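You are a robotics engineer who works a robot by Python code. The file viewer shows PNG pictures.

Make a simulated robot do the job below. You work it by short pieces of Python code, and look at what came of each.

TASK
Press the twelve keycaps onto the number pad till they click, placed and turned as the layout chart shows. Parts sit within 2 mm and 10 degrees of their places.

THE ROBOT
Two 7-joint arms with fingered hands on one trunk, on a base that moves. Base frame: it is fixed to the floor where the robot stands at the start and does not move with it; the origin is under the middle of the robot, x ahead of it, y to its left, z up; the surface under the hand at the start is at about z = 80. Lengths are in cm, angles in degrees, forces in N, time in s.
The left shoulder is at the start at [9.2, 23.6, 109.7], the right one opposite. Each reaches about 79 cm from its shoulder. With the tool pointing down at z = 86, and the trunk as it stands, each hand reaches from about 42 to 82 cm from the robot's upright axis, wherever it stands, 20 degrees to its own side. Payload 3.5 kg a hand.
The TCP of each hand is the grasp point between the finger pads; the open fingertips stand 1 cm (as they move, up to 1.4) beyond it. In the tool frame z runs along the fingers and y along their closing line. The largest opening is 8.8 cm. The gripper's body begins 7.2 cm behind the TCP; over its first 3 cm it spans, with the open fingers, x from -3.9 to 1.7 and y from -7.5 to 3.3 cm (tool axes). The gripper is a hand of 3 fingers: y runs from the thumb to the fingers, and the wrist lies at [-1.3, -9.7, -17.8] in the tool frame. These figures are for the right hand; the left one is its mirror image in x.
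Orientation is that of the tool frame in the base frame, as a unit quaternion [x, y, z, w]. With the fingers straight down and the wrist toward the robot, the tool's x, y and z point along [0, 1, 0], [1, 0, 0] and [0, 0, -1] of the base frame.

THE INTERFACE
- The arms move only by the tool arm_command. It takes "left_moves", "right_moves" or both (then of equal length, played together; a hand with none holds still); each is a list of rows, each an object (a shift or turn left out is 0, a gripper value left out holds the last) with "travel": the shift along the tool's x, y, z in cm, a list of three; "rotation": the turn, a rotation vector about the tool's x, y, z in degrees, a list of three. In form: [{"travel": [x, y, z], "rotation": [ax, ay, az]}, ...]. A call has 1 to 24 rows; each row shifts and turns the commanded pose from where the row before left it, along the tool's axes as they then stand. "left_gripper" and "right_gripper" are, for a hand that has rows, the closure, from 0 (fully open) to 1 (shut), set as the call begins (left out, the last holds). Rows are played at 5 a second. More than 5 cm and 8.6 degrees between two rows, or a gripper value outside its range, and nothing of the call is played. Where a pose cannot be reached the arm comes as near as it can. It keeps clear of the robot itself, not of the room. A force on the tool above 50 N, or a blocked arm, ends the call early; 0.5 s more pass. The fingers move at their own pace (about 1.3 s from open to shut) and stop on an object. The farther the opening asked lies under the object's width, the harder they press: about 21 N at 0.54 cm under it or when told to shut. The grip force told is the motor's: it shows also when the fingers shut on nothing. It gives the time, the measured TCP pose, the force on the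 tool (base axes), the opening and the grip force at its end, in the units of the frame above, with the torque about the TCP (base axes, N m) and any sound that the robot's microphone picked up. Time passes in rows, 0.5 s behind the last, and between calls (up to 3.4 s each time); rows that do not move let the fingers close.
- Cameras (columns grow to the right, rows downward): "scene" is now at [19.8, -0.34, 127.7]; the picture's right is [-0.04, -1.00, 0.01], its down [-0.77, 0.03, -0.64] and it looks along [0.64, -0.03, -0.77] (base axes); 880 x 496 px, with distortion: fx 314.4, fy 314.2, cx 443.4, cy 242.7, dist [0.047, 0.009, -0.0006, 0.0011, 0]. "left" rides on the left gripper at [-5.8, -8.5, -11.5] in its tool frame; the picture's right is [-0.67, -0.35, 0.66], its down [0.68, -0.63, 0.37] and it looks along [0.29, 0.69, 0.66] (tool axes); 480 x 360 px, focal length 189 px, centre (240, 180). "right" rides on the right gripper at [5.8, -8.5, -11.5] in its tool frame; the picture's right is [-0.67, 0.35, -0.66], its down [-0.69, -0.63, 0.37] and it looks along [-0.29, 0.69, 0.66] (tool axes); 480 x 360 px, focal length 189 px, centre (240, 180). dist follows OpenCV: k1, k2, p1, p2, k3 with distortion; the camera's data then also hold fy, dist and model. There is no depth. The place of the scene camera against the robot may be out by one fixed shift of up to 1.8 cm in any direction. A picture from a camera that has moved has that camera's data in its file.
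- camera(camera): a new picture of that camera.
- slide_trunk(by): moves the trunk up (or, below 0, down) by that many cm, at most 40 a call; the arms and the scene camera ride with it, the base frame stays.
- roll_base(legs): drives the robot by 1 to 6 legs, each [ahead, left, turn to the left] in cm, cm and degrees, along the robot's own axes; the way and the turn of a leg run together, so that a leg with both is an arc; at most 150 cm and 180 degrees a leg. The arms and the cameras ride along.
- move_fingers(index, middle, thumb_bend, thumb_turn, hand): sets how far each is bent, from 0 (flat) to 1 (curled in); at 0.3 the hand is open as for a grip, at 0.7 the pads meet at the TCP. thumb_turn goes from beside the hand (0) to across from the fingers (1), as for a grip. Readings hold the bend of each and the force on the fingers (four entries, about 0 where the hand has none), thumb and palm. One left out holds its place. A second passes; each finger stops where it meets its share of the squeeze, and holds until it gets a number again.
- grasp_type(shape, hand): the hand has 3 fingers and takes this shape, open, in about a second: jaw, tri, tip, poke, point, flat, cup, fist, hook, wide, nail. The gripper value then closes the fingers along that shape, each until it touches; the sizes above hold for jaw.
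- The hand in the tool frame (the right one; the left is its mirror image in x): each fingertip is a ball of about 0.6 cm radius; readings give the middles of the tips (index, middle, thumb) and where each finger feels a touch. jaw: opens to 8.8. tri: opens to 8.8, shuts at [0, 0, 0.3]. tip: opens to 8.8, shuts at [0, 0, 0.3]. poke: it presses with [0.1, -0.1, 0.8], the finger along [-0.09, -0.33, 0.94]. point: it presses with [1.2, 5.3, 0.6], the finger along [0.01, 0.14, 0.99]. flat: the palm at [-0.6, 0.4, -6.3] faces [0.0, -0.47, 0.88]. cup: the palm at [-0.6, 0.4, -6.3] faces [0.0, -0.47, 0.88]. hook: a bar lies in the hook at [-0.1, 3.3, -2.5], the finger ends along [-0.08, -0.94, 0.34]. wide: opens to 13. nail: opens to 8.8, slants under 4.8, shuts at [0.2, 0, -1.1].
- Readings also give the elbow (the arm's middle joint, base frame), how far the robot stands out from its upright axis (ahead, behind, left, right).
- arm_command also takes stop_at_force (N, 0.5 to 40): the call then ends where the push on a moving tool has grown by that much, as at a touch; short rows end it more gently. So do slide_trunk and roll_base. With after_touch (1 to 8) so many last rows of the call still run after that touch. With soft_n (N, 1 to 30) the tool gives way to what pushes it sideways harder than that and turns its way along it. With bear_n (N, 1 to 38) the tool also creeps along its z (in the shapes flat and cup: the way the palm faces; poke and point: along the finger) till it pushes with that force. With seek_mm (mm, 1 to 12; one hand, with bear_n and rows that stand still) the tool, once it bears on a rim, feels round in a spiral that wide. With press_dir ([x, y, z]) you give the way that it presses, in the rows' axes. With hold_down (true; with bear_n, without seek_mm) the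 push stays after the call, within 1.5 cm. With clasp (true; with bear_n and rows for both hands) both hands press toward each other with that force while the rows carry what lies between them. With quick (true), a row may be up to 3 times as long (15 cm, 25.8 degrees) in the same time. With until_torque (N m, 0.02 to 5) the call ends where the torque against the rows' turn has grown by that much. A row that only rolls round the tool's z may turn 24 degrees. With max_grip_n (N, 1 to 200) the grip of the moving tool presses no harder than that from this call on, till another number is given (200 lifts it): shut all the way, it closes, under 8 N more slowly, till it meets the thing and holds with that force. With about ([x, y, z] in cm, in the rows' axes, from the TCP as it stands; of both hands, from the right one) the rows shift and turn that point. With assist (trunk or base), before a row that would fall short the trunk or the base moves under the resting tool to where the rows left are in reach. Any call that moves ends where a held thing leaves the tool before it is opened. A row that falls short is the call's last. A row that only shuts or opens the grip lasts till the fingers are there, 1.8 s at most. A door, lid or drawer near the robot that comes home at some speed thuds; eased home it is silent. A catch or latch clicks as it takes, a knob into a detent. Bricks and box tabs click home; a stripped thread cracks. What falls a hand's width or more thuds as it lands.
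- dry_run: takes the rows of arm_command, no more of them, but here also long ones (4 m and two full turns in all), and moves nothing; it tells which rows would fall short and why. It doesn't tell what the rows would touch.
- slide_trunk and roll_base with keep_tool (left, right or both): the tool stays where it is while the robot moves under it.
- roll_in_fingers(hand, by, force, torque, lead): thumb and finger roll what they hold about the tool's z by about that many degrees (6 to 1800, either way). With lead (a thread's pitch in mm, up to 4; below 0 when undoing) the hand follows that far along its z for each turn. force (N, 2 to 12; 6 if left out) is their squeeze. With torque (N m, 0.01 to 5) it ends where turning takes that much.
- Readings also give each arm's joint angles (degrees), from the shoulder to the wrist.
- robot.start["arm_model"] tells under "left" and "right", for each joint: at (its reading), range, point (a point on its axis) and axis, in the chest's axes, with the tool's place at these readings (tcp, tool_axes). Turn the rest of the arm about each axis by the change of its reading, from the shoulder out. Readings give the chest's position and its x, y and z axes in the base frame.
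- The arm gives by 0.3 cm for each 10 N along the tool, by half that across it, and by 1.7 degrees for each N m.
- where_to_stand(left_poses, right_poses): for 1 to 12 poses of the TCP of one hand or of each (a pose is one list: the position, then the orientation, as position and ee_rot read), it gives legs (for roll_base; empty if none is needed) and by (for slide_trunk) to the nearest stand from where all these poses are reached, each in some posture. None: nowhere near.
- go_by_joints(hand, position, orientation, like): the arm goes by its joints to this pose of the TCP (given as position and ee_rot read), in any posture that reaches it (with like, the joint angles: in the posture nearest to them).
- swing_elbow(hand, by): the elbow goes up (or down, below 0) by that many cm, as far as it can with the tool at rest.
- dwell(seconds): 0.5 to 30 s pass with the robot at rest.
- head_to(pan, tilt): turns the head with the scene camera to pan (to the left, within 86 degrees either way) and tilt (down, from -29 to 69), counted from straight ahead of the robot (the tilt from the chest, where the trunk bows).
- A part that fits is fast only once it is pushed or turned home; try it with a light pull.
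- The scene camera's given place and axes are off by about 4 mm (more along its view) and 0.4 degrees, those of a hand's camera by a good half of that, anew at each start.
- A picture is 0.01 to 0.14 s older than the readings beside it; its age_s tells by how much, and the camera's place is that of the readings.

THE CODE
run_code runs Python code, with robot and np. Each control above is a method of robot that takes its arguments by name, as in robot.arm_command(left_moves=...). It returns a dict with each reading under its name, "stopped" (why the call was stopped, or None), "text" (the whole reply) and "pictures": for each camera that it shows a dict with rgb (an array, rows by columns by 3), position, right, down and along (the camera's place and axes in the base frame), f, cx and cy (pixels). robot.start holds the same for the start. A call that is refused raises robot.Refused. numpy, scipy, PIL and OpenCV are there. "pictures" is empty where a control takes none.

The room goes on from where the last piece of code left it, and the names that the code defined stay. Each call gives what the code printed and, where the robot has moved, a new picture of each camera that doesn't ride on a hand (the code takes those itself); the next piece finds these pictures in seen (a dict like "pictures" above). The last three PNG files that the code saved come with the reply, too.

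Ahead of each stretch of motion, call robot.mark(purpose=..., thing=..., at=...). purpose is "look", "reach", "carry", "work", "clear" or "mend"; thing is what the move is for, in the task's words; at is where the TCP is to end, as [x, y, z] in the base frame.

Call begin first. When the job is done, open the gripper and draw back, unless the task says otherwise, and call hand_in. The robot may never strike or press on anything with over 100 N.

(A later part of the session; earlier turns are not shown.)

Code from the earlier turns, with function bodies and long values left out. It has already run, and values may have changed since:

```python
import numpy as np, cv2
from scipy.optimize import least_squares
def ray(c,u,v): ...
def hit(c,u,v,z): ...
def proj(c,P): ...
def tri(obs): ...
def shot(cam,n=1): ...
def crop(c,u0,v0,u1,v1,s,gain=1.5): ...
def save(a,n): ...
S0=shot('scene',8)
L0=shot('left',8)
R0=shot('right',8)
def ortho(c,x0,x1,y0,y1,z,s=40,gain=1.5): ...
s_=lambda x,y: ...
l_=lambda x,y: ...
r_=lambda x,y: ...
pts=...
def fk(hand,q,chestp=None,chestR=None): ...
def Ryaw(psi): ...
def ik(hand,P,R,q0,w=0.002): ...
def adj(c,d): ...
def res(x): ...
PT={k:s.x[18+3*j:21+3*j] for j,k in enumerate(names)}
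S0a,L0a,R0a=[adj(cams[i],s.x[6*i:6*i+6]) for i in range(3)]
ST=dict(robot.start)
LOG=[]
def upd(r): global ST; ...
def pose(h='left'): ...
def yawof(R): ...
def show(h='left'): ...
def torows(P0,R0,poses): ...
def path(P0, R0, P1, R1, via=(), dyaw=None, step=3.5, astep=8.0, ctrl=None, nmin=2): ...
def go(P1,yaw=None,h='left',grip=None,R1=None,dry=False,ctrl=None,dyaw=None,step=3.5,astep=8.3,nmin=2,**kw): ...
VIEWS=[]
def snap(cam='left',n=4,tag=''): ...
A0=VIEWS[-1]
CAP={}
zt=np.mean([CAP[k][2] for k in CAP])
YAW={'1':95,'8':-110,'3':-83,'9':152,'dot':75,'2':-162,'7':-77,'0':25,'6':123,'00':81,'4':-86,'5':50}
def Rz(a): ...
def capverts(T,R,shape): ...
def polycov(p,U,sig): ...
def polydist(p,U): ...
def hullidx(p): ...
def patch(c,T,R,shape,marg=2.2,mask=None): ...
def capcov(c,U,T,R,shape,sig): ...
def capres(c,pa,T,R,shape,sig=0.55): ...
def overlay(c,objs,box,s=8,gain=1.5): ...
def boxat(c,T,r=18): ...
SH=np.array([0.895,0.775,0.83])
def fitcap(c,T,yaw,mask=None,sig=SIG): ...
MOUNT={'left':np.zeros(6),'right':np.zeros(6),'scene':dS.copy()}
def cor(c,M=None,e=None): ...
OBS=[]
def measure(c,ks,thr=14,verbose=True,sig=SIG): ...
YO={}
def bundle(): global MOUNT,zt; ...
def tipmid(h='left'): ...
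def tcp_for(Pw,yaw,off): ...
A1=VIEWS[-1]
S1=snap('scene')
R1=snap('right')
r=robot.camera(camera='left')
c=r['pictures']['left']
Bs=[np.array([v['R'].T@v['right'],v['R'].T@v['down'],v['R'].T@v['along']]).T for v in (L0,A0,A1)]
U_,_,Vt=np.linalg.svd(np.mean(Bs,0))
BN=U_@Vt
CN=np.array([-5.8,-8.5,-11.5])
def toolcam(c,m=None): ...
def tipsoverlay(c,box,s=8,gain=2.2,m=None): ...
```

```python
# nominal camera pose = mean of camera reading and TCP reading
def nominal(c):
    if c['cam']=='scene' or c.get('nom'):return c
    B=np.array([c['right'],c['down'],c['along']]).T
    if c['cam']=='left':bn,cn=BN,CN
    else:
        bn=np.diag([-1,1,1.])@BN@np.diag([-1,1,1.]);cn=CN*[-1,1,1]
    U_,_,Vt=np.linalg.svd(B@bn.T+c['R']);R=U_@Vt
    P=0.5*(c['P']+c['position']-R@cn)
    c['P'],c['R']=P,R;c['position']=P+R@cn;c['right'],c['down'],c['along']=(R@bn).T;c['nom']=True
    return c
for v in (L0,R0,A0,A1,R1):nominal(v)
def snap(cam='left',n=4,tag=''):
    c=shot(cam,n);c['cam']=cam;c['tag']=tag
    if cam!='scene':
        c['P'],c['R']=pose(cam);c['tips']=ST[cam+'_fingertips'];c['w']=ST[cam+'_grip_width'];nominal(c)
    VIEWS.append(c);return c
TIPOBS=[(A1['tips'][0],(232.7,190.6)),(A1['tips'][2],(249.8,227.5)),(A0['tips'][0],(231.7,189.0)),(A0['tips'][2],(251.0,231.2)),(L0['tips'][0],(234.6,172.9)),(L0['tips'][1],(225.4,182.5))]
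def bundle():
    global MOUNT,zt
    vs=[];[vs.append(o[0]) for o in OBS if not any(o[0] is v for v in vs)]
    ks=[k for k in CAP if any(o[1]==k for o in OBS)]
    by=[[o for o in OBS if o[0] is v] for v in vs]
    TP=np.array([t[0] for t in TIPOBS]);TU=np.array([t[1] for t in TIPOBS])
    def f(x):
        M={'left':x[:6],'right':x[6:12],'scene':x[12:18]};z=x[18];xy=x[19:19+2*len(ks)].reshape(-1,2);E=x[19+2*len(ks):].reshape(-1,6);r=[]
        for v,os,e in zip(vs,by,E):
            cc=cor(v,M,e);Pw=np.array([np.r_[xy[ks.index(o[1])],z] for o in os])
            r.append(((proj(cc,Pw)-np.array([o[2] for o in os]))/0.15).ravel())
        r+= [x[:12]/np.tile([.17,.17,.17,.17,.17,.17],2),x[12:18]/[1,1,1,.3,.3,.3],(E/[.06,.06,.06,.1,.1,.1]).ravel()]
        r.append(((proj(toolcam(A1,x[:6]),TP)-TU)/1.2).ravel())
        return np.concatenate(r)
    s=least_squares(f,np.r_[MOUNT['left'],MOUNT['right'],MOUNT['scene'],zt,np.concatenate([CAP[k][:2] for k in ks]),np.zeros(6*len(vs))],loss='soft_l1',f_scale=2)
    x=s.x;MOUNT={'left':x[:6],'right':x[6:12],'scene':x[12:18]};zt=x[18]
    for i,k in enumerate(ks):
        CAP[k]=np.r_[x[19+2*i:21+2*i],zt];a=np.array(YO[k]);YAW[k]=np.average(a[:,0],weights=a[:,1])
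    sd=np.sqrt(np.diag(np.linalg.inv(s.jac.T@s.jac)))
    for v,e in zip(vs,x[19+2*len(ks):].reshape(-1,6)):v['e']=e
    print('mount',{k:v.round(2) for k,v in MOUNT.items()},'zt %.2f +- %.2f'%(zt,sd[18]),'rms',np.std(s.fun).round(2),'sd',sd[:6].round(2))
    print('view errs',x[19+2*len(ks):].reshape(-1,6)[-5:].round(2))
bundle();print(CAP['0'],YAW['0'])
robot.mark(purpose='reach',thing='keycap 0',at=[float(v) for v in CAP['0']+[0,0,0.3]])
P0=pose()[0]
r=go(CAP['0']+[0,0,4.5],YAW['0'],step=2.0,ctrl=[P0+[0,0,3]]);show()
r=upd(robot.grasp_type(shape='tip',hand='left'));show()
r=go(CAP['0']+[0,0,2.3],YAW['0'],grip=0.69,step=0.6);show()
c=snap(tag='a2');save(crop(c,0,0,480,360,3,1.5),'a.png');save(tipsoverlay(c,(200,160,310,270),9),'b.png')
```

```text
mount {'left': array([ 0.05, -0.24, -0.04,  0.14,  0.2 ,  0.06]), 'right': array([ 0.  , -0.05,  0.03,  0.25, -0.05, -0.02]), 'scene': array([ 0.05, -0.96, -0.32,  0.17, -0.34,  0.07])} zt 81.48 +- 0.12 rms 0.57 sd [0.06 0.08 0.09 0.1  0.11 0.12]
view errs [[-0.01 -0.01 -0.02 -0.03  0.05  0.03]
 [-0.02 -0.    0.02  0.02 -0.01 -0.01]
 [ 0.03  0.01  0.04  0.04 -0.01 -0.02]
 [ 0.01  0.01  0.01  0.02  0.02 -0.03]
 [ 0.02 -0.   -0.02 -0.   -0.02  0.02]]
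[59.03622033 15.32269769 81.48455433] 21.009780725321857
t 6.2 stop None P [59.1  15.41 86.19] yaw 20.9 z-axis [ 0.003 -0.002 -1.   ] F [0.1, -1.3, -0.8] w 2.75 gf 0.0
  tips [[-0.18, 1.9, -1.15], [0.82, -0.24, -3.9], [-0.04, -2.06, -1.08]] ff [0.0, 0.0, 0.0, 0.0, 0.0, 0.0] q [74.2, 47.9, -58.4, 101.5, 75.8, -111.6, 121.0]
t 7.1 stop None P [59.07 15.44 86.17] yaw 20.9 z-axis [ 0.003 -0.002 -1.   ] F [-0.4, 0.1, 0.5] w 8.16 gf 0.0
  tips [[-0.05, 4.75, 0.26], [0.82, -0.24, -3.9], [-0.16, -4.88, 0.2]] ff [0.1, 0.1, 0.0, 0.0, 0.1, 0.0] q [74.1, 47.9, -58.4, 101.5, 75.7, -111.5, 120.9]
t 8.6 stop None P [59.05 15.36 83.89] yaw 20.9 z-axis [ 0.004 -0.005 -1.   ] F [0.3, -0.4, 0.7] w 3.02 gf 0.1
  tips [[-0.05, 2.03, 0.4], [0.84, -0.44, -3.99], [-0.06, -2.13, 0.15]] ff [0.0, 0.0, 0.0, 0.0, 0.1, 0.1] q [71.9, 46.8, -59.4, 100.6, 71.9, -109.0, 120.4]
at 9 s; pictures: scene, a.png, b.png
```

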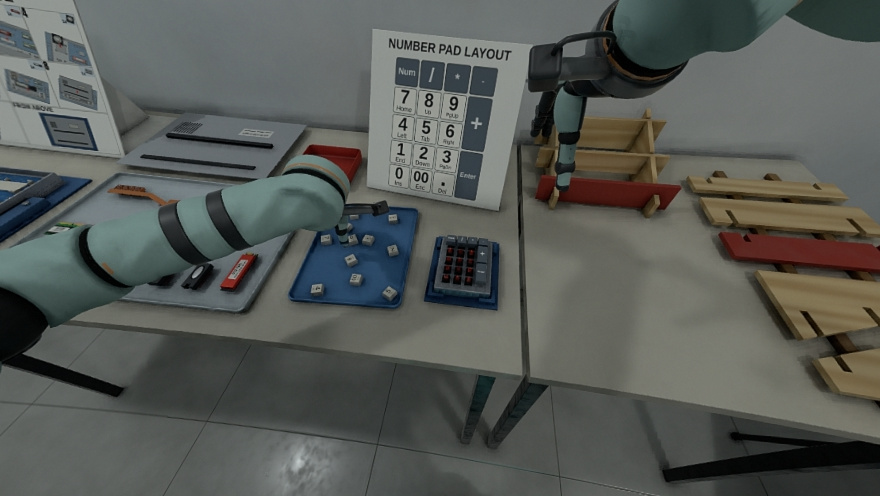

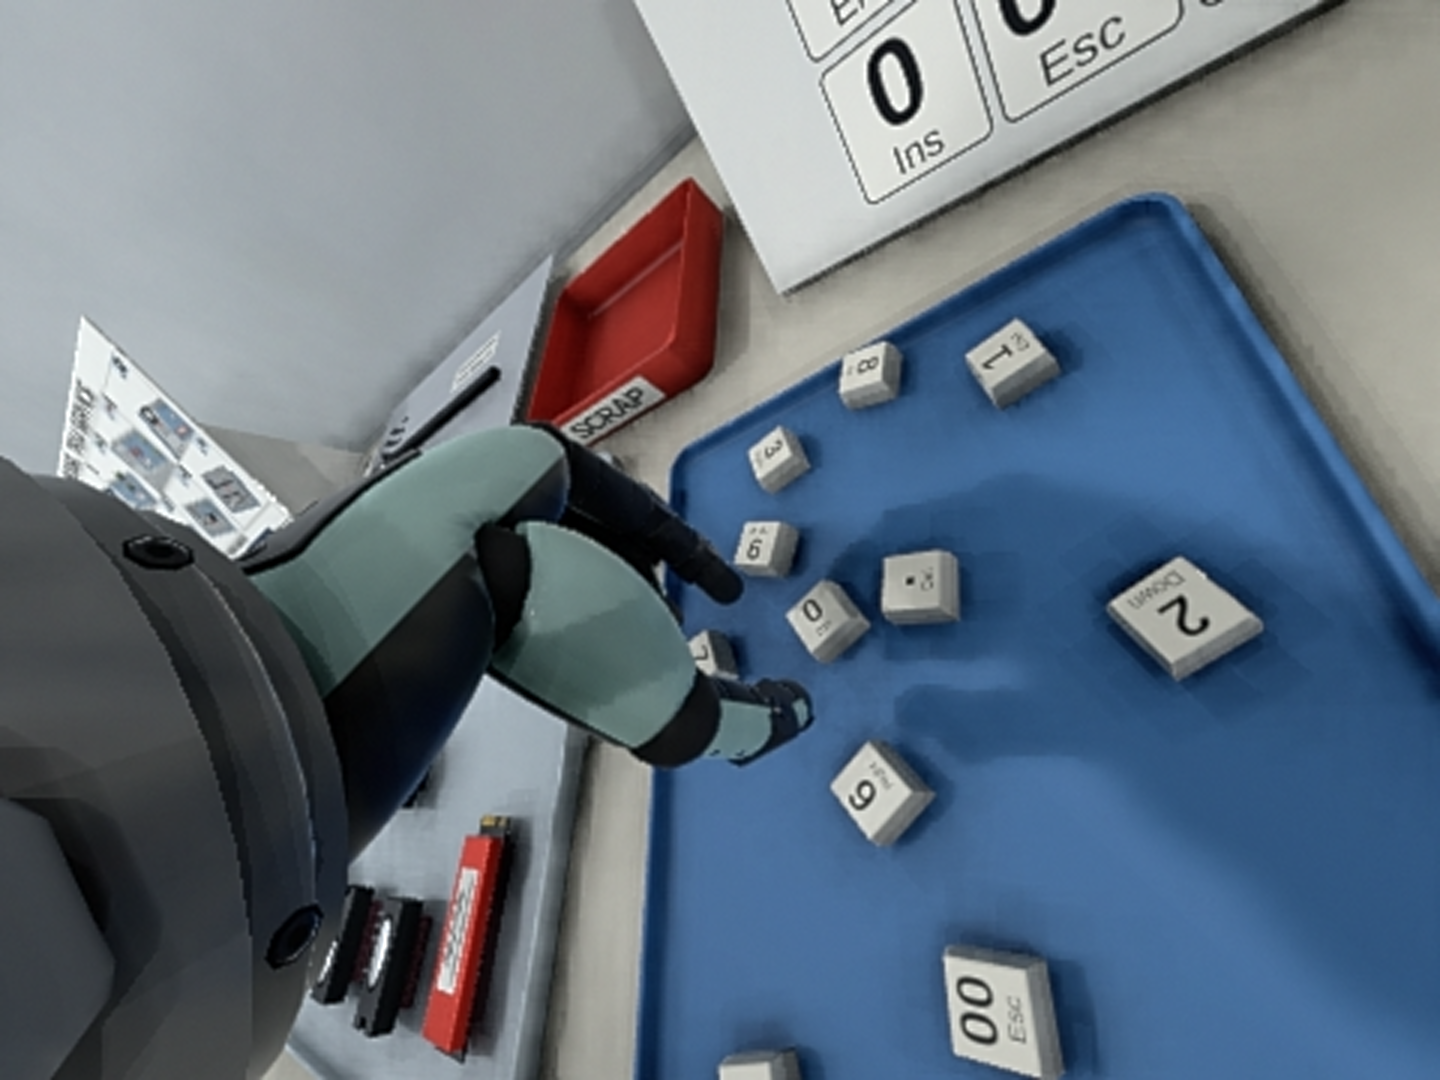

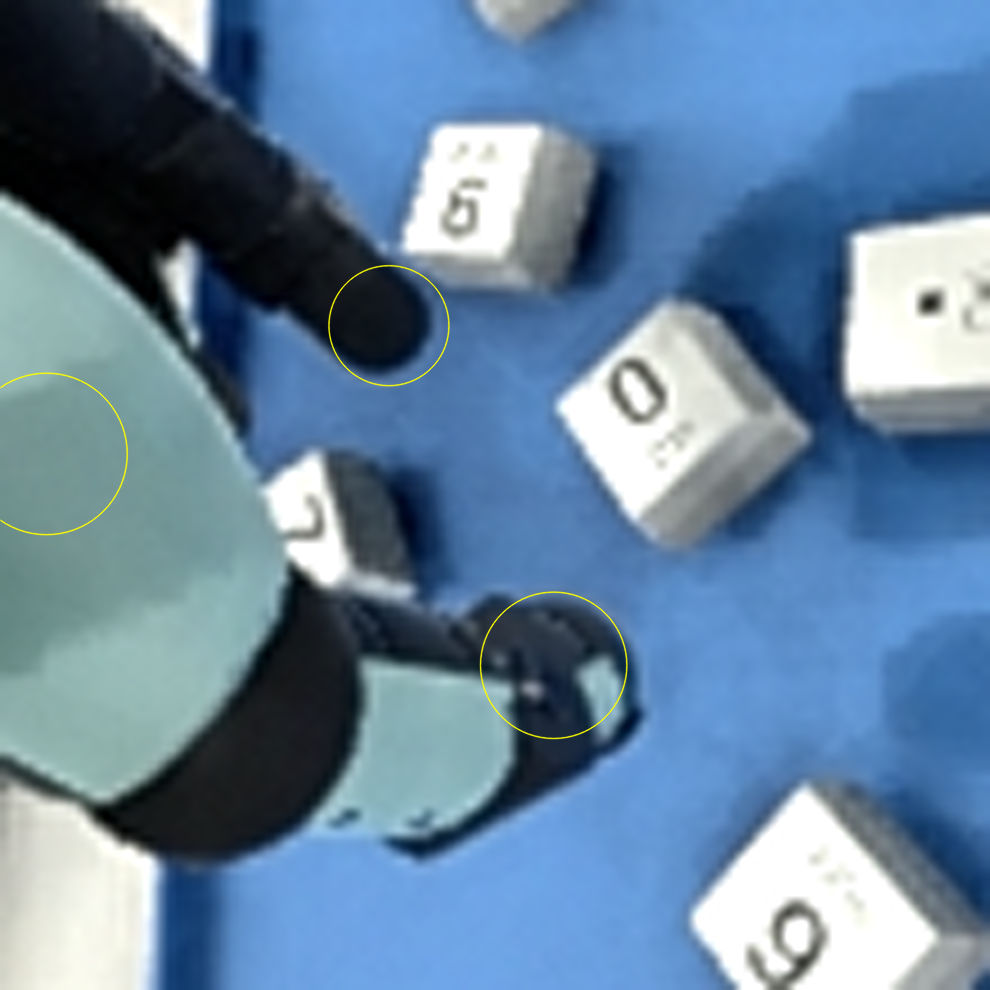

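```python
A2=VIEWS[-1]
measure(A2,['0','6','dot','2','9','3','1','00','8'])
TIPOBS+= [(A2['tips'][0],(200+379/9,160+322/9)),(A2['tips'][2],(200+560/9,160+668/9))]
bundle()
def tool_from_view(c):
    # true tool pose in the map, from the view's refined camera pose
    cc=cor(c,e=c.get('e'));tc=toolcam(c)
    Bw=np.array([cc['right'],cc['down'],cc['along']]).T;Bt=np.array([tc['right'],tc['down'],tc['along']]).T
    R=Bw@Bt.T;return cc['position']-R@tc['position'],R
P,R=tool_from_view(A2);print(P,yawof(R),R[:,2],'cap in tool',R.T@(CAP['0']-P),YAW['0'])
```

```text
0 [ 0.64  0.52 -2.44] 14.5 False | 6 [ 0.07 -0.02  0.01] 8.3 True | dot [ 0.09 -0.   -0.36] 8.8 True | 2 [ 0.09 -0.04  0.38] 10.5 True | 9 [ 0.08 -0.02 -0.67] 9.3 True | 3 [ 0.07 -0.01  0.8 ] 9.0 True | 1 [ 0.09 -0.04 -2.08] 10.9 True | 8 [ 0.08 -0.02 -0.64] 13.5 True | 
mount {'left': array([ 0.07, -0.23, -0.02,  0.12,  0.17,  0.08]), 'right': array([-0.01, -0.01,  0.02,  0.25, -0.06, -0.03]), 'scene': array([ 0.06, -0.96, -0.29,  0.15, -0.33,  0.07])} zt 81.46 +- 0.11 rms 0.57 sd [0.06 0.07 0.09 0.1  0.1  0.11]
view errs [[-0.02 -0.    0.02  0.02 -0.01 -0.01]
 [ 0.06 -0.    0.05  0.02  0.   -0.01]
 [ 0.01  0.01  0.02  0.02  0.02 -0.03]
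 [ 0.02 -0.   -0.02 -0.   -0.02  0.02]
 [-0.05  0.01 -0.02  0.03 -0.02 -0.04]]
[59.0105682  15.31458061 83.79202065] 20.896003161727897 [ 0.00322516 -0.00340881 -0.99998899] cap in tool [-1.68136622e-03  6.14308355e-02  2.32976901e+00] 21.009780725321857
at 9 s; pictures: none, as the robot has not moved
```

```python
OBS[:]=[o for o in OBS if o[1]!='0'];YO['0']=[]
cc=cor(A2,e=A2['e']);CAP['0']=hit(cc,818/3,615/3,zt);print(CAP['0'])
r=fitcap(cc,CAP['0'],21);print(r);CAP['0'][:2]=r[0][:2];YAW['0']=r[0][2]
S2=snap('scene');R2=snap('right')
for v in (S2,R2):print(fitcap(cor(v),CAP['0'],YAW['0']))
measure(A2,['0'])
save(np.hstack([overlay(cc,[(CAP['0'],Rz(YAW['0']),SH)],boxat(cc,CAP['0'],35),8),overlay(cor(R2),[(CAP['0'],Rz(YAW['0']),SH)],boxat(cor(R2),CAP['0'],35),8),overlay(cor(S2),[(CAP['0'],Rz(YAW['0']),SH)],boxat(cor(S2),CAP['0'],35),8)]),'a.png')
print('cap in tool',R.T@(CAP['0']-P),YAW['0'])
```

```text
[59.98207601 14.28425556 81.46239498]
(array([59.96130999, 14.36439407, 22.40591184]), np.float64(11.004186116264556))
(array([59.95750877, 14.24822452, 22.69308119]), np.float64(11.953860533431204))
(array([60.18944226, 13.84459721, 15.39213165]), np.float64(13.261695202822237))
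0 [ 0.05 -0.01  0.05] 11.1 True | 
cap in tool [-1.21668135  0.54511742  2.33590531] 22.40591184488678
at 9 s; pictures: a.png
```

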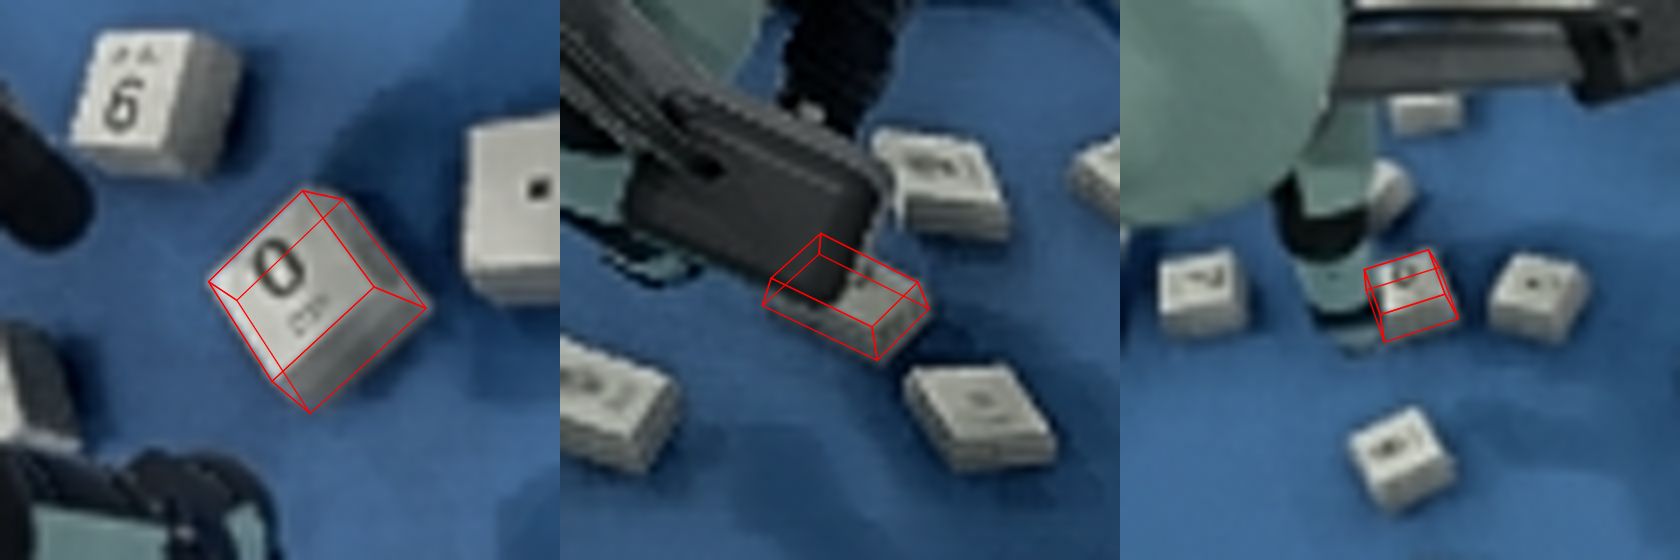

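```python
def go(P1,yaw=None,h='left',grip=None,R1=None,dry=False,ctrl=None,dyaw=None,step=3.5,astep=8.3,nmin=2,frm=None,tail=0,**kw):
    P0,R0=pose(h) if frm is None else frm
    if R1 is None:R1=Ryaw(yaw) if yaw is not None else R0
    rows=torows(P0,R0,path(P0,R0,np.array(P1,float),R1,dyaw=dyaw,step=step,astep=astep,ctrl=ctrl,nmin=nmin))
    rows+=[{'travel':[0,0,0]}]*tail
    if dry:
        r=robot.dry_run(**{h+'_moves':rows});print(len(rows),r['text']);return r
    a={h+'_moves':rows}
    if grip is not None:a[h+'_gripper']=grip
    r=upd(robot.arm_command(**a,**kw));return r
def sound(r):
    return [l for l in r['text'].split('\n') if 'sound' in l.lower() or 'click' in l.lower() or 'heard' in l.lower()]
GOFF=np.array([-0.05,0.02,0.2])
T=tcp_for(CAP['0'],YAW['0'],GOFF)
robot.mark(purpose='reach',thing='keycap 0',at=[float(v) for v in T])
r=go(T,YAW['0'],frm=(P,R),ctrl=[T+[0,0,2.2],T+[0,0,1.6]],step=0.8);show()
A3=snap(tag='a3');save(tipsoverlay(A3,(200,160,310,270),9,1.8),'b.png')
out=measure(A3,['6','dot','2','9','3','1','8']);bundle();P,R=tool_from_view(A3)
print(P,yawof(R),R[:,2],'cap in tool',R.T@(CAP['0']-P))
save(overlay(cor(A3,e=A3['e']),[(CAP['0'],Rz(YAW['0']),SH)],(215,175,295,255),12),'a.png')
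```

```text
t 10.0 stop None P [59.97 14.31 81.6 ] yaw 22.4 z-axis [-0.006  0.002 -1.   ] F [1.0, -1.1, -0.2] w 2.67 gf 0.1
  tips [[-0.04, 1.86, 0.35], [0.73, -0.27, -3.86], [0.02, -1.96, 0.22]] ff [0.0, 0.0, 0.1, 0.0, 0.0, 0.0] q [71.5, 43.1, -60.7, 95.8, 69.2, -107.8, 120.8]
6 [ 0.03 -0.17 -0.07] 7.7 True | dot [-0.02 -0.14 -0.01] 7.3 True | 2 [ 0.01 -0.08 -0.03] 8.0 True | 9 [-1.000e-02  3.200e-01 -2.462e+01] 18.0 False | 3 [-0.11 -0.19  0.13] 7.8 True | 1 [-0.1  -0.07 -0.  ] 9.4 True | 8 [-0.13 -0.14 -0.09] 13.3 True | 
mount {'left': array([ 0.06, -0.24, -0.05,  0.15,  0.18,  0.08]), 'right': array([-0.04, -0.04,  0.1 ,  0.17, -0.06, -0.04]), 'scene': array([ 0.01, -1.02, -0.16,  0.15, -0.28,  0.09])} zt 81.41 +- 0.10 rms 0.49 sd [0.06 0.08 0.09 0.09 0.1  0.11]
view errs [[ 0.07 -0.02  0.01  0.01  0.02 -0.01]
 [ 0.01  0.01 -0.    0.01  0.   -0.02]
 [ 0.02 -0.   -0.01 -0.01 -0.02  0.04]
 [-0.03 -0.01 -0.06  0.02 -0.01 -0.03]
 [-0.03  0.04  0.1   0.02 -0.01 -0.  ]]
[59.87755289 14.31418416 81.64512375] 22.453713795316848 [-0.00556026  0.00105904 -0.99998398] cap in tool [-0.01310776  0.10834782  0.23026578]
at 10 s; pictures: scene, b.png, a.png
```

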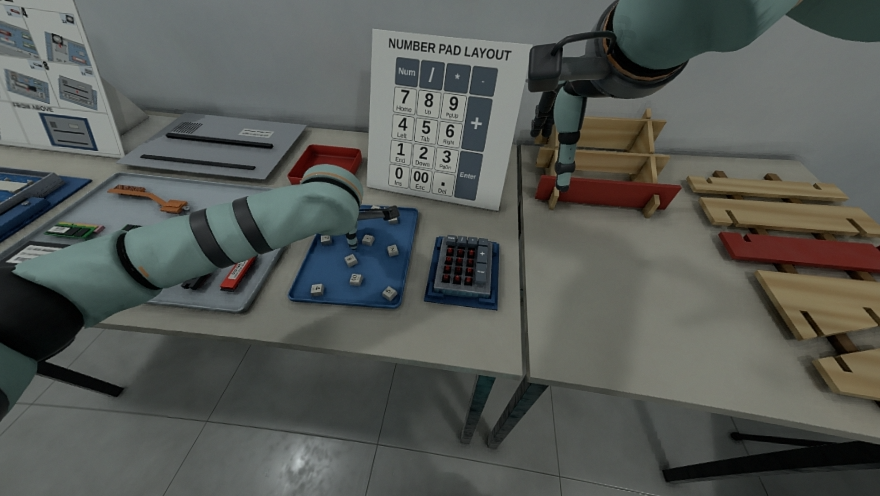

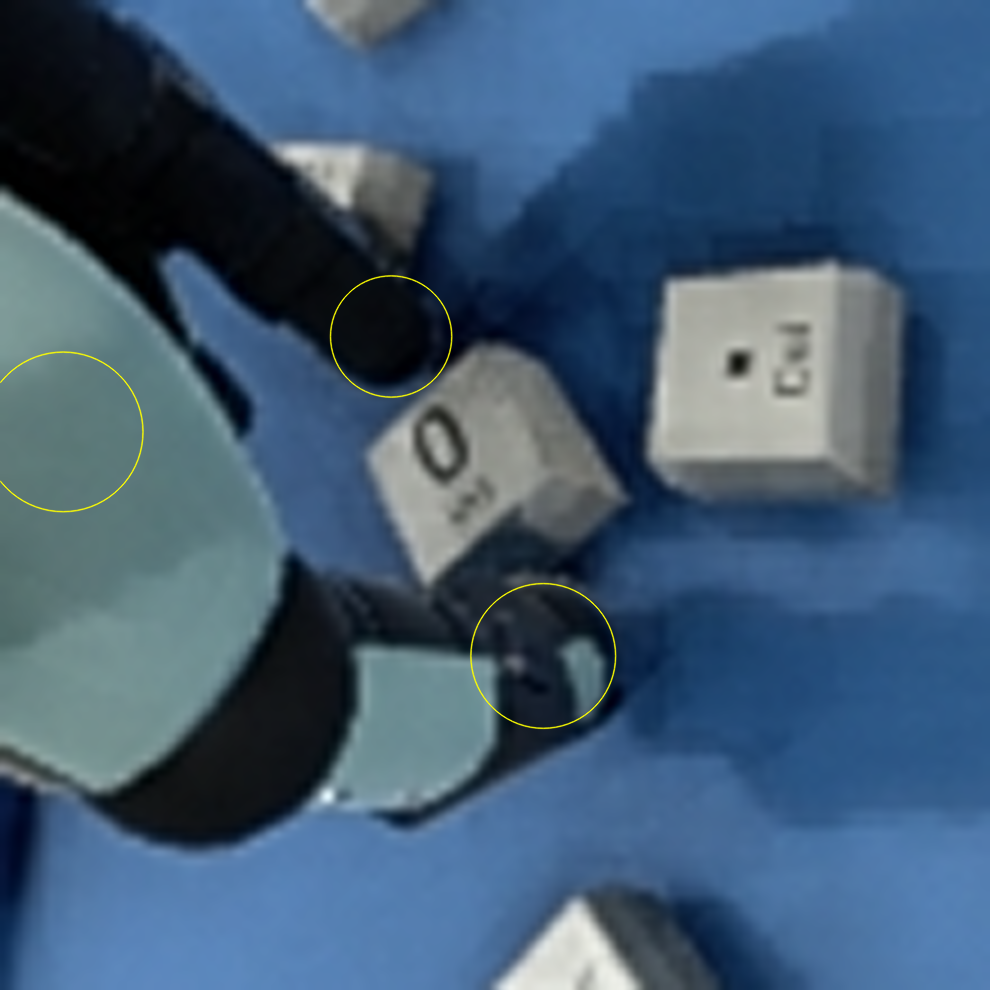

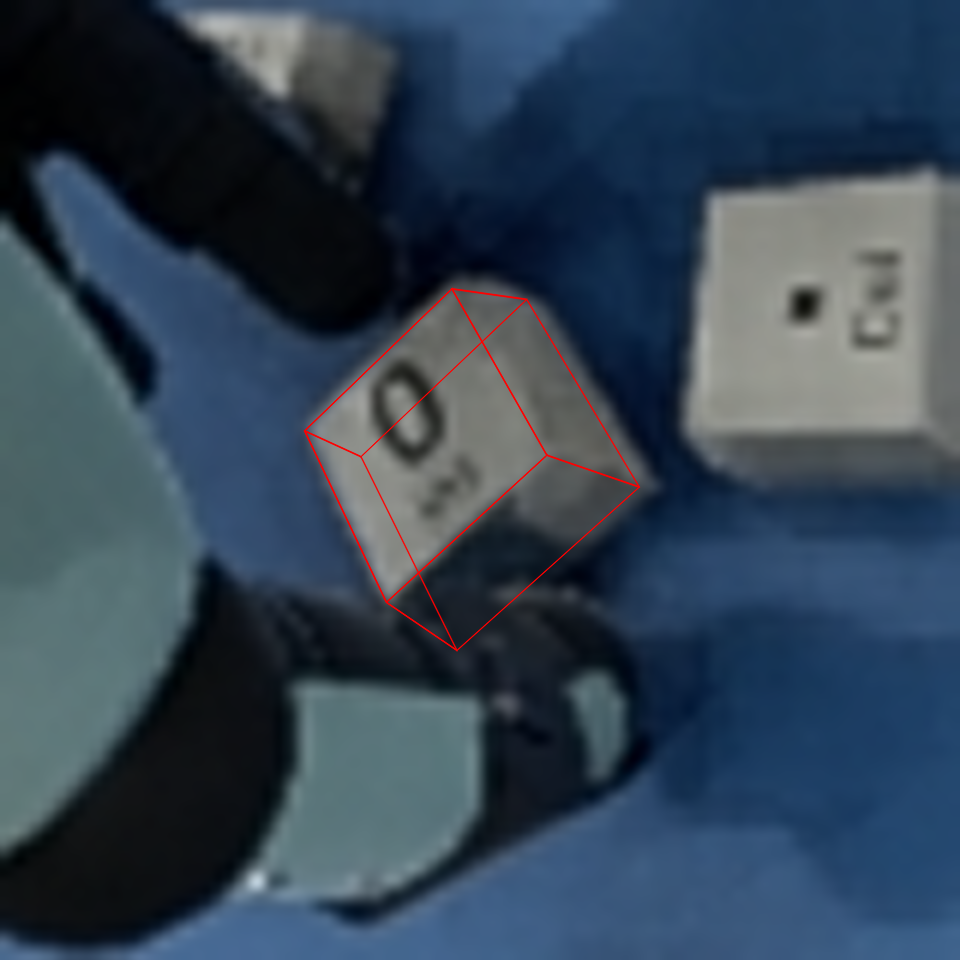

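```python
r=upd(robot.arm_command(left_moves=[{'travel':[0,0,0]}],left_gripper=1.0,max_grip_n=5));print(r['text'].split('right_position')[0]);print(sound(r))
A4=snap(tag='a4');save(tipsoverlay(A4,(215,175,295,255),12,1.8),'b.png')
```

```text
t: 11.5
left_position: [59.84, 14.37, 81.66]
left_ee_rot: [0.556, 0.831, -0.001, -0.002]
left_ft_force: [-0.6, 0.8, 2.5]
left_mean force: [-0.19, 0.0, 0.67]
left_torque: [0.01, 0.0, -0.03]
left_grip_width: 0.83
left_grip_force: 5.1
left_shape: tip
left_bend: [0.64, 0.97, 0.64, 1.0]
left_finger forces: [5.7, 0.0, 0.0, 0.0, 5.5, 0.0]
left_fingertips: [[-0.05, 1.02, 0.43], [0.79, -0.31, -4.44], [-0.04, -1.4, 0.24]]
left_touch: [[-0.02, 0.75, 0.51], -, [0.01, -0.99, 0.44]]
left_joint angles: [71.5, 43.1, -60.6, 95.8, 69.2, -107.7, 120.7]
left_elbow: [34.8, 36.37, 99.98]

[]
at 11 s; pictures: scene, b.png
```

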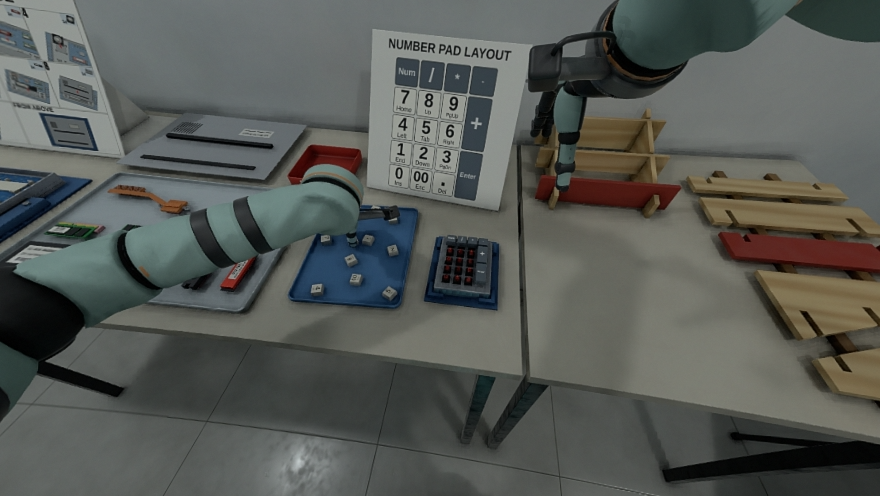

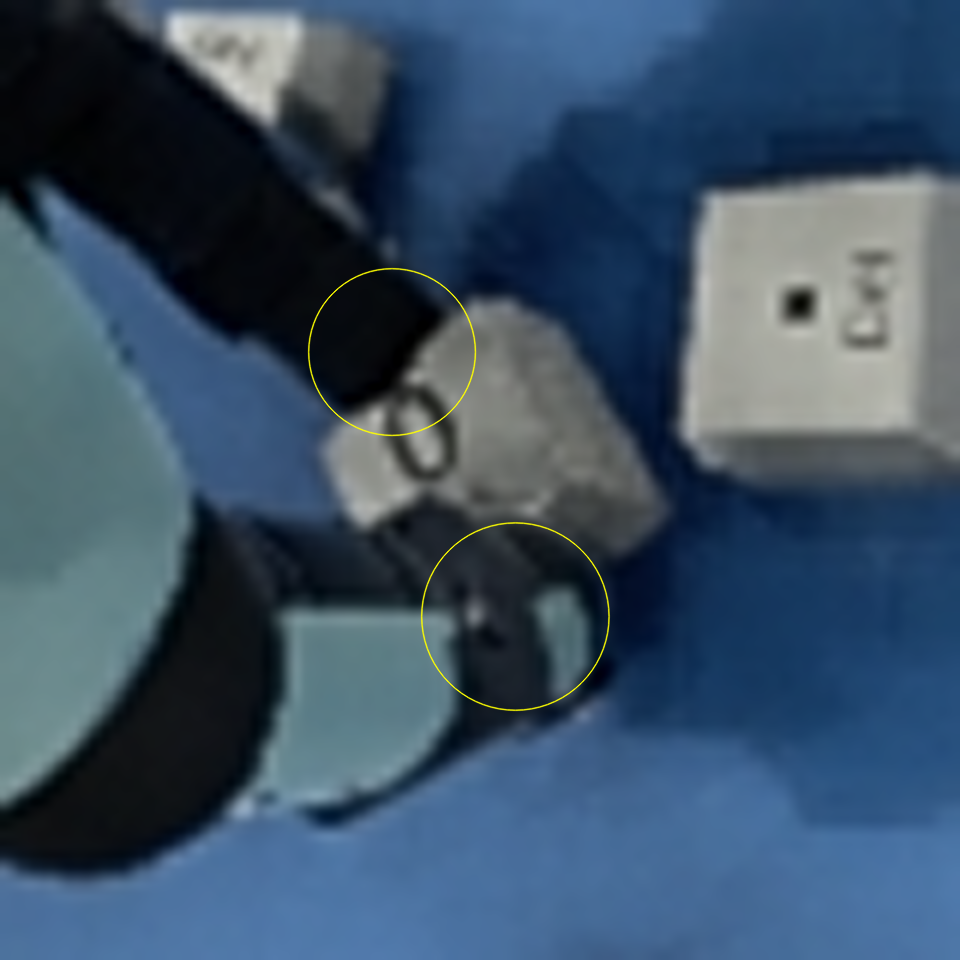

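```python
GRID={'7':(1,0),'8':(1,1),'9':(1,2),'4':(2,0),'5':(2,1),'6':(2,2),'1':(3,0),'2':(3,1),'3':(3,2),'0':(4,0),'00':(4,1),'dot':(4,2)}
def padlocal(rc,p=1.905):return np.array([(2.5-rc[0])*p,(1-rc[1])*p,0])
def redblobs(c,near,rad):
    I=c['rgb'];red=np.clip(I[...,0]-0.5*(I[...,1]+I[...,2])-8,0,None);out=[]
    for u,v in near:
        for it in range(4):
            u0,v0=int(u-rad-1),int(v-rad-1)
            if u0<0 or v0<0 or u0+2*rad+3>I.shape[1] or v0+2*rad+3>I.shape[0]:m=0;break
            n=int(2*rad+3);uu,vv=np.meshgrid(np.arange(u0,u0+n)+.5,np.arange(v0,v0+n)+.5)
            w=red[v0:v0+n,u0:u0+n]*((uu-u)**2+(vv-v)**2<rad**2);m=w.sum()
            if m<1:break
            u,v=(w*uu).sum()/m,(w*vv).sum()/m
        out.append((u,v,m))
    return np.array(out)
ks=list(GRID);Lc=np.array([padlocal(GRID[k]) for k in ks])
def padpts(x,p=1.905):return x[:3]+(Lc*p/1.905)@Rz(x[3]).T
x=np.r_[(PT['sw0']+PT['sw9'])/2,-10.3]
ob=[]
for v,va in ((S0,S0a),(R0,R0a)):
    b=redblobs(v,proj(va,padpts(x,1.84)),4.0);ob.append((v,b))
for v in (S2,R2):
    b=redblobs(v,ob[0 if v is S2 else 1][1][:,:2],4.0);ob.append((v,b))
def f(x,p=None):return np.concatenate([(proj(cor(v,e=v.get('e')),padpts(x,p or x[4]))-b[:,:2]).ravel() for v,b in ob])
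s=least_squares(f,np.r_[x,1.9]);print(s.x,np.std(s.fun))
s=least_squares(lambda x:f(x,1.905),x);print(s.x,np.std(s.fun));PAD=s.x.copy()
for k,kk in (('Num',0),('plus',0),('Enter',0),('star',0),('jigFL',0),('jigFR',0),('caseFL',0),('caseFR',0)):
    print(k,tri([(cor(c,e=c.get('e')),u,v) for c,u,v in pts[k]]))
```

```text
[51.72448339 -5.65197787 83.35759764 -9.75687008  1.8984488 ] 0.18974365484215747
[51.73198877 -5.65176027 83.34308331 -9.75044085] 0.1933045052042749
Num (array([56.66083466, -4.61544588, 84.70100965]), [array([-0.3, -0.2]), array([0.1, 0.3])])
plus (array([53.05563269, -9.72656646, 84.48469975]), [array([-0.2, -0.1]), array([0.1, 0.2])])
Enter (array([49.22744869, -9.01951431, 84.59286305]), [array([-0.3, -0.1]), array([0.2, 0.3])])
star (array([56.08693952, -8.35125525, 84.65631384]), [array([-0.3, -0.1]), array([0.1, 0.3])])
jigFL (array([46.48585884,  0.53575863, 80.3923193 ]), [array([-0.1, -0.1]), array([0.1, 0.1])])
jigFR (array([ 44.45306175, -11.61281494,  80.20566802]), [array([-0.2, -0.1]), array([0.1, 0.2])])
caseFL (array([47.77639639, -1.23090975, 82.12736468]), [array([0.2, 0.1]), array([-0.1, -0.3])])
caseFR (array([ 46.03943372, -10.26488185,  82.81697331]), [array([-0.4, -0.1]), array([0.3, 0.4])])
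at 11 s; pictures: none, as the robot has not moved
```

```python
def swpos(k):return PAD[:3]+Rz(PAD[3])@padlocal(GRID[k])
T=np.r_[swpos('0')[:2],87.3];P0=pose()[0]
ctrl=[P0+[0,0,8],T+[0,0,2.5]]
go(T,PAD[3],ctrl=ctrl,dry=True,step=3)
robot.mark(purpose='carry',thing='keycap 0',at=[float(v) for v in np.r_[swpos('0')[:2],85]])
r=go(T,PAD[3],ctrl=ctrl,step=3,tail=1);show();print(ST.get('left_touch'),sound(r))
B0=snap(tag='b0');save(crop(B0,0,0,480,360,3,1.5),'a.png');save(crop(B0,210,140,360,280,8,1.8),'b.png')
```

```text
13 every row is in reach
left fingertips at the last pose, as now bent (base frame): [[50.3, -3.4, 86.9], [49.2, -2.5, 91.7], [48.0, -3.0, 87.0]]
t 14.4 stop None P [49.41 -3.33 87.25] yaw -9.6 z-axis [ 0.  0. -1.] F [-0.9, 0.1, -0.1] w 0.82 gf 5.7
  tips [[-0.05, 1.02, 0.43], [0.73, -0.3, -4.69], [-0.04, -1.4, 0.24]] ff [5.0, 0.1, 0.0, 0.0, 5.2, 0.1] q [80.5, 28.8, -63.8, 108.8, 75.8, -113.9, 116.3]
[[-0.02, 0.6, 0.51], None, [-0.05, -1.05, 0.44]] []
at 14 s; pictures: scene, a.png, b.png
```

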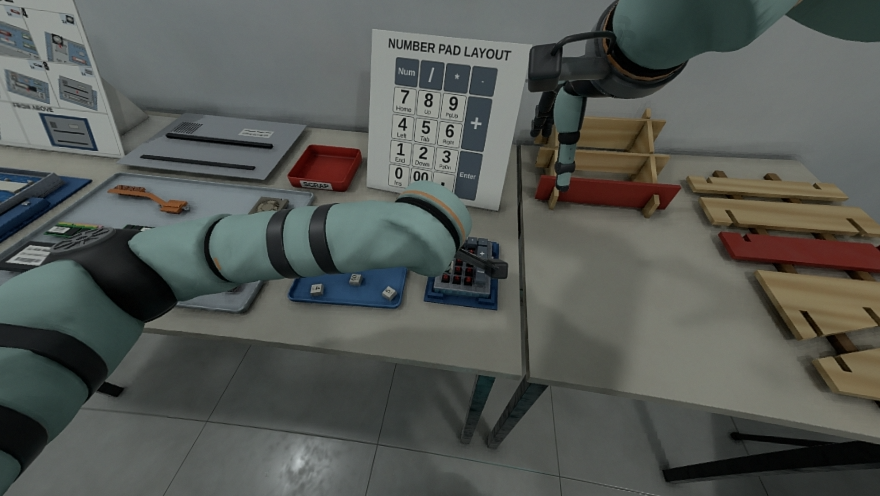

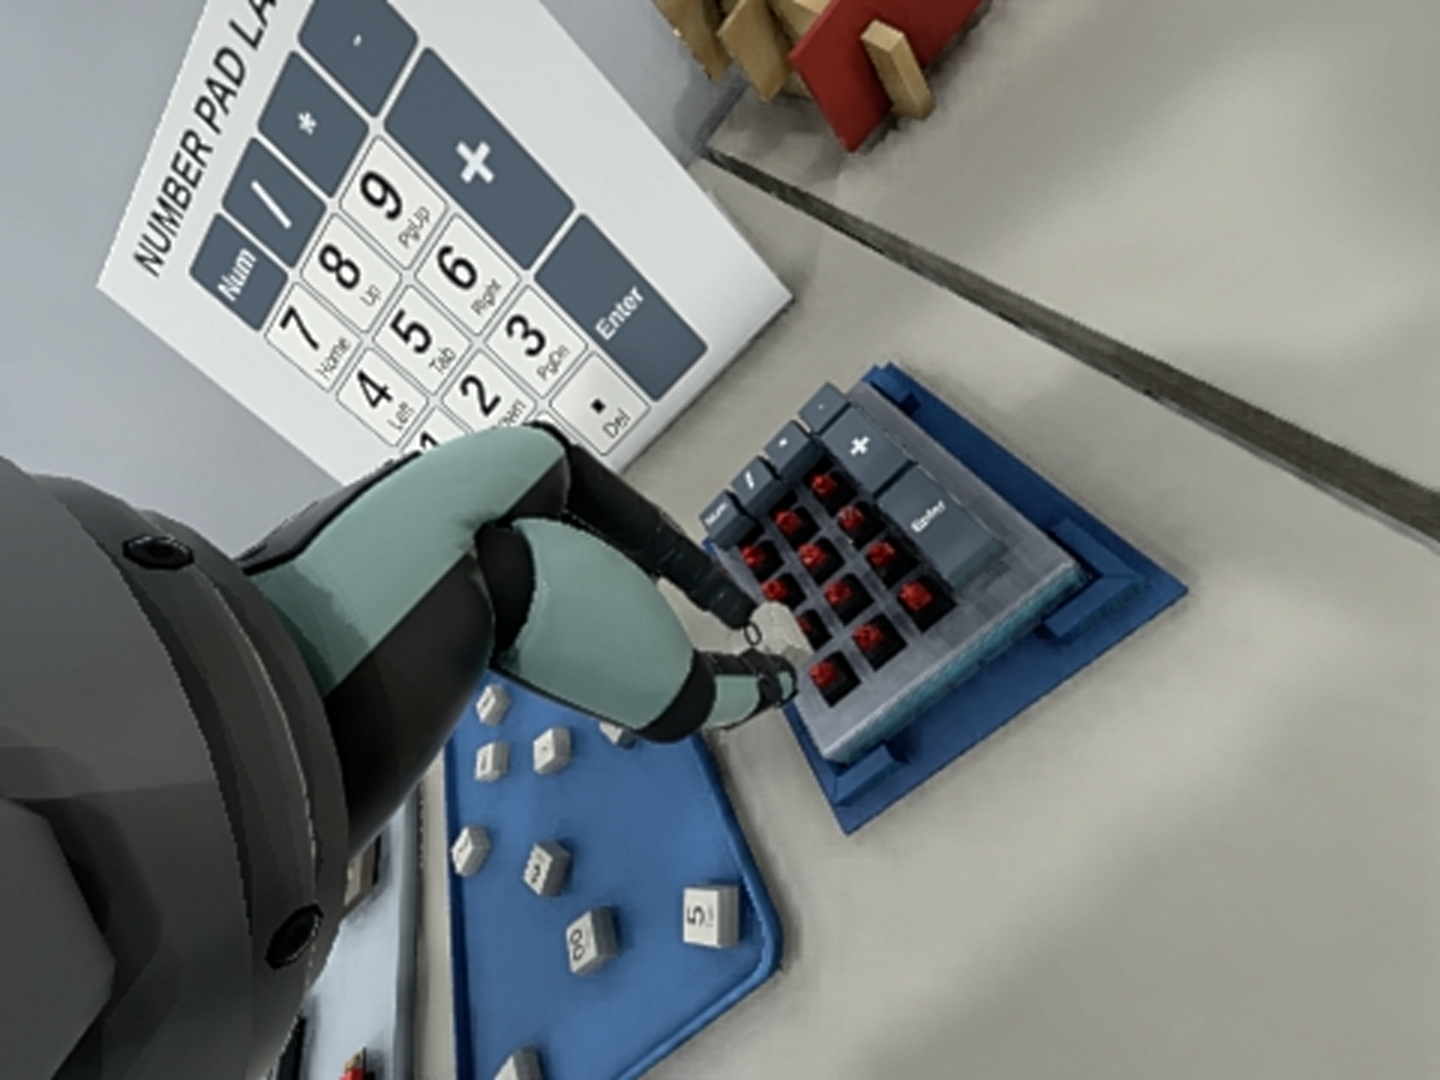

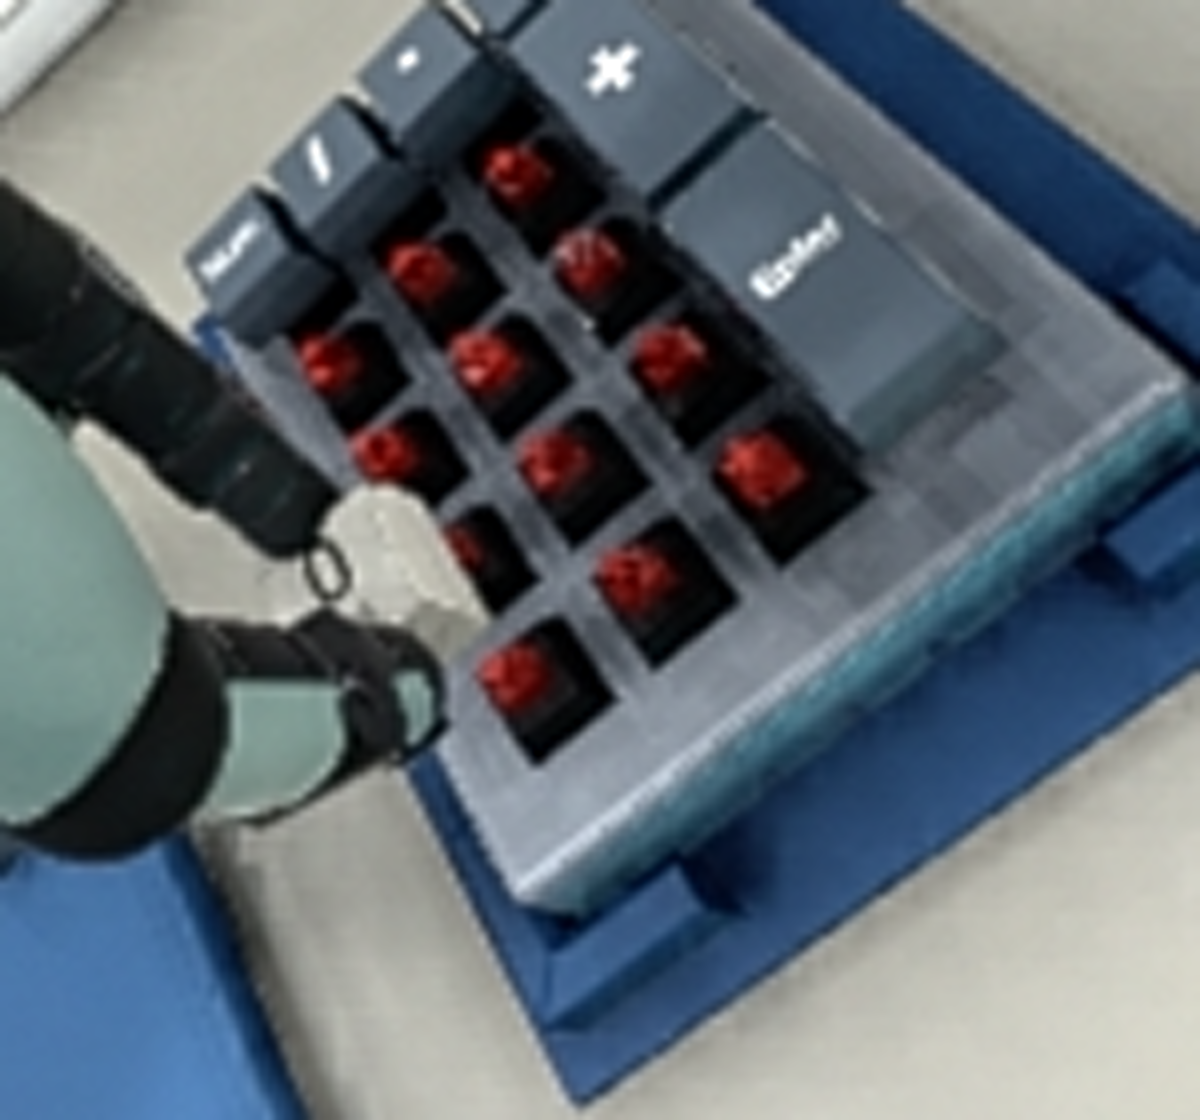

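```python
B0['rgb']=shot('left',12)['rgb']
RB0=snap('right',8)
def gam(c,u0,v0,u1,v1,s,g=0.55):
    a=(np.clip(c['rgb'][v0:v1,u0:u1]/170,0,1)**g*255).astype(np.uint8);return cv2.resize(a,None,fx=s,fy=s,interpolation=cv2.INTER_CUBIC)
save(gam(B0,235,150,340,245,14),'a.png');save(gam(RB0,0,120,200,280,7),'b.png')
```

```text
at 14 s; pictures: a.png, b.png
```

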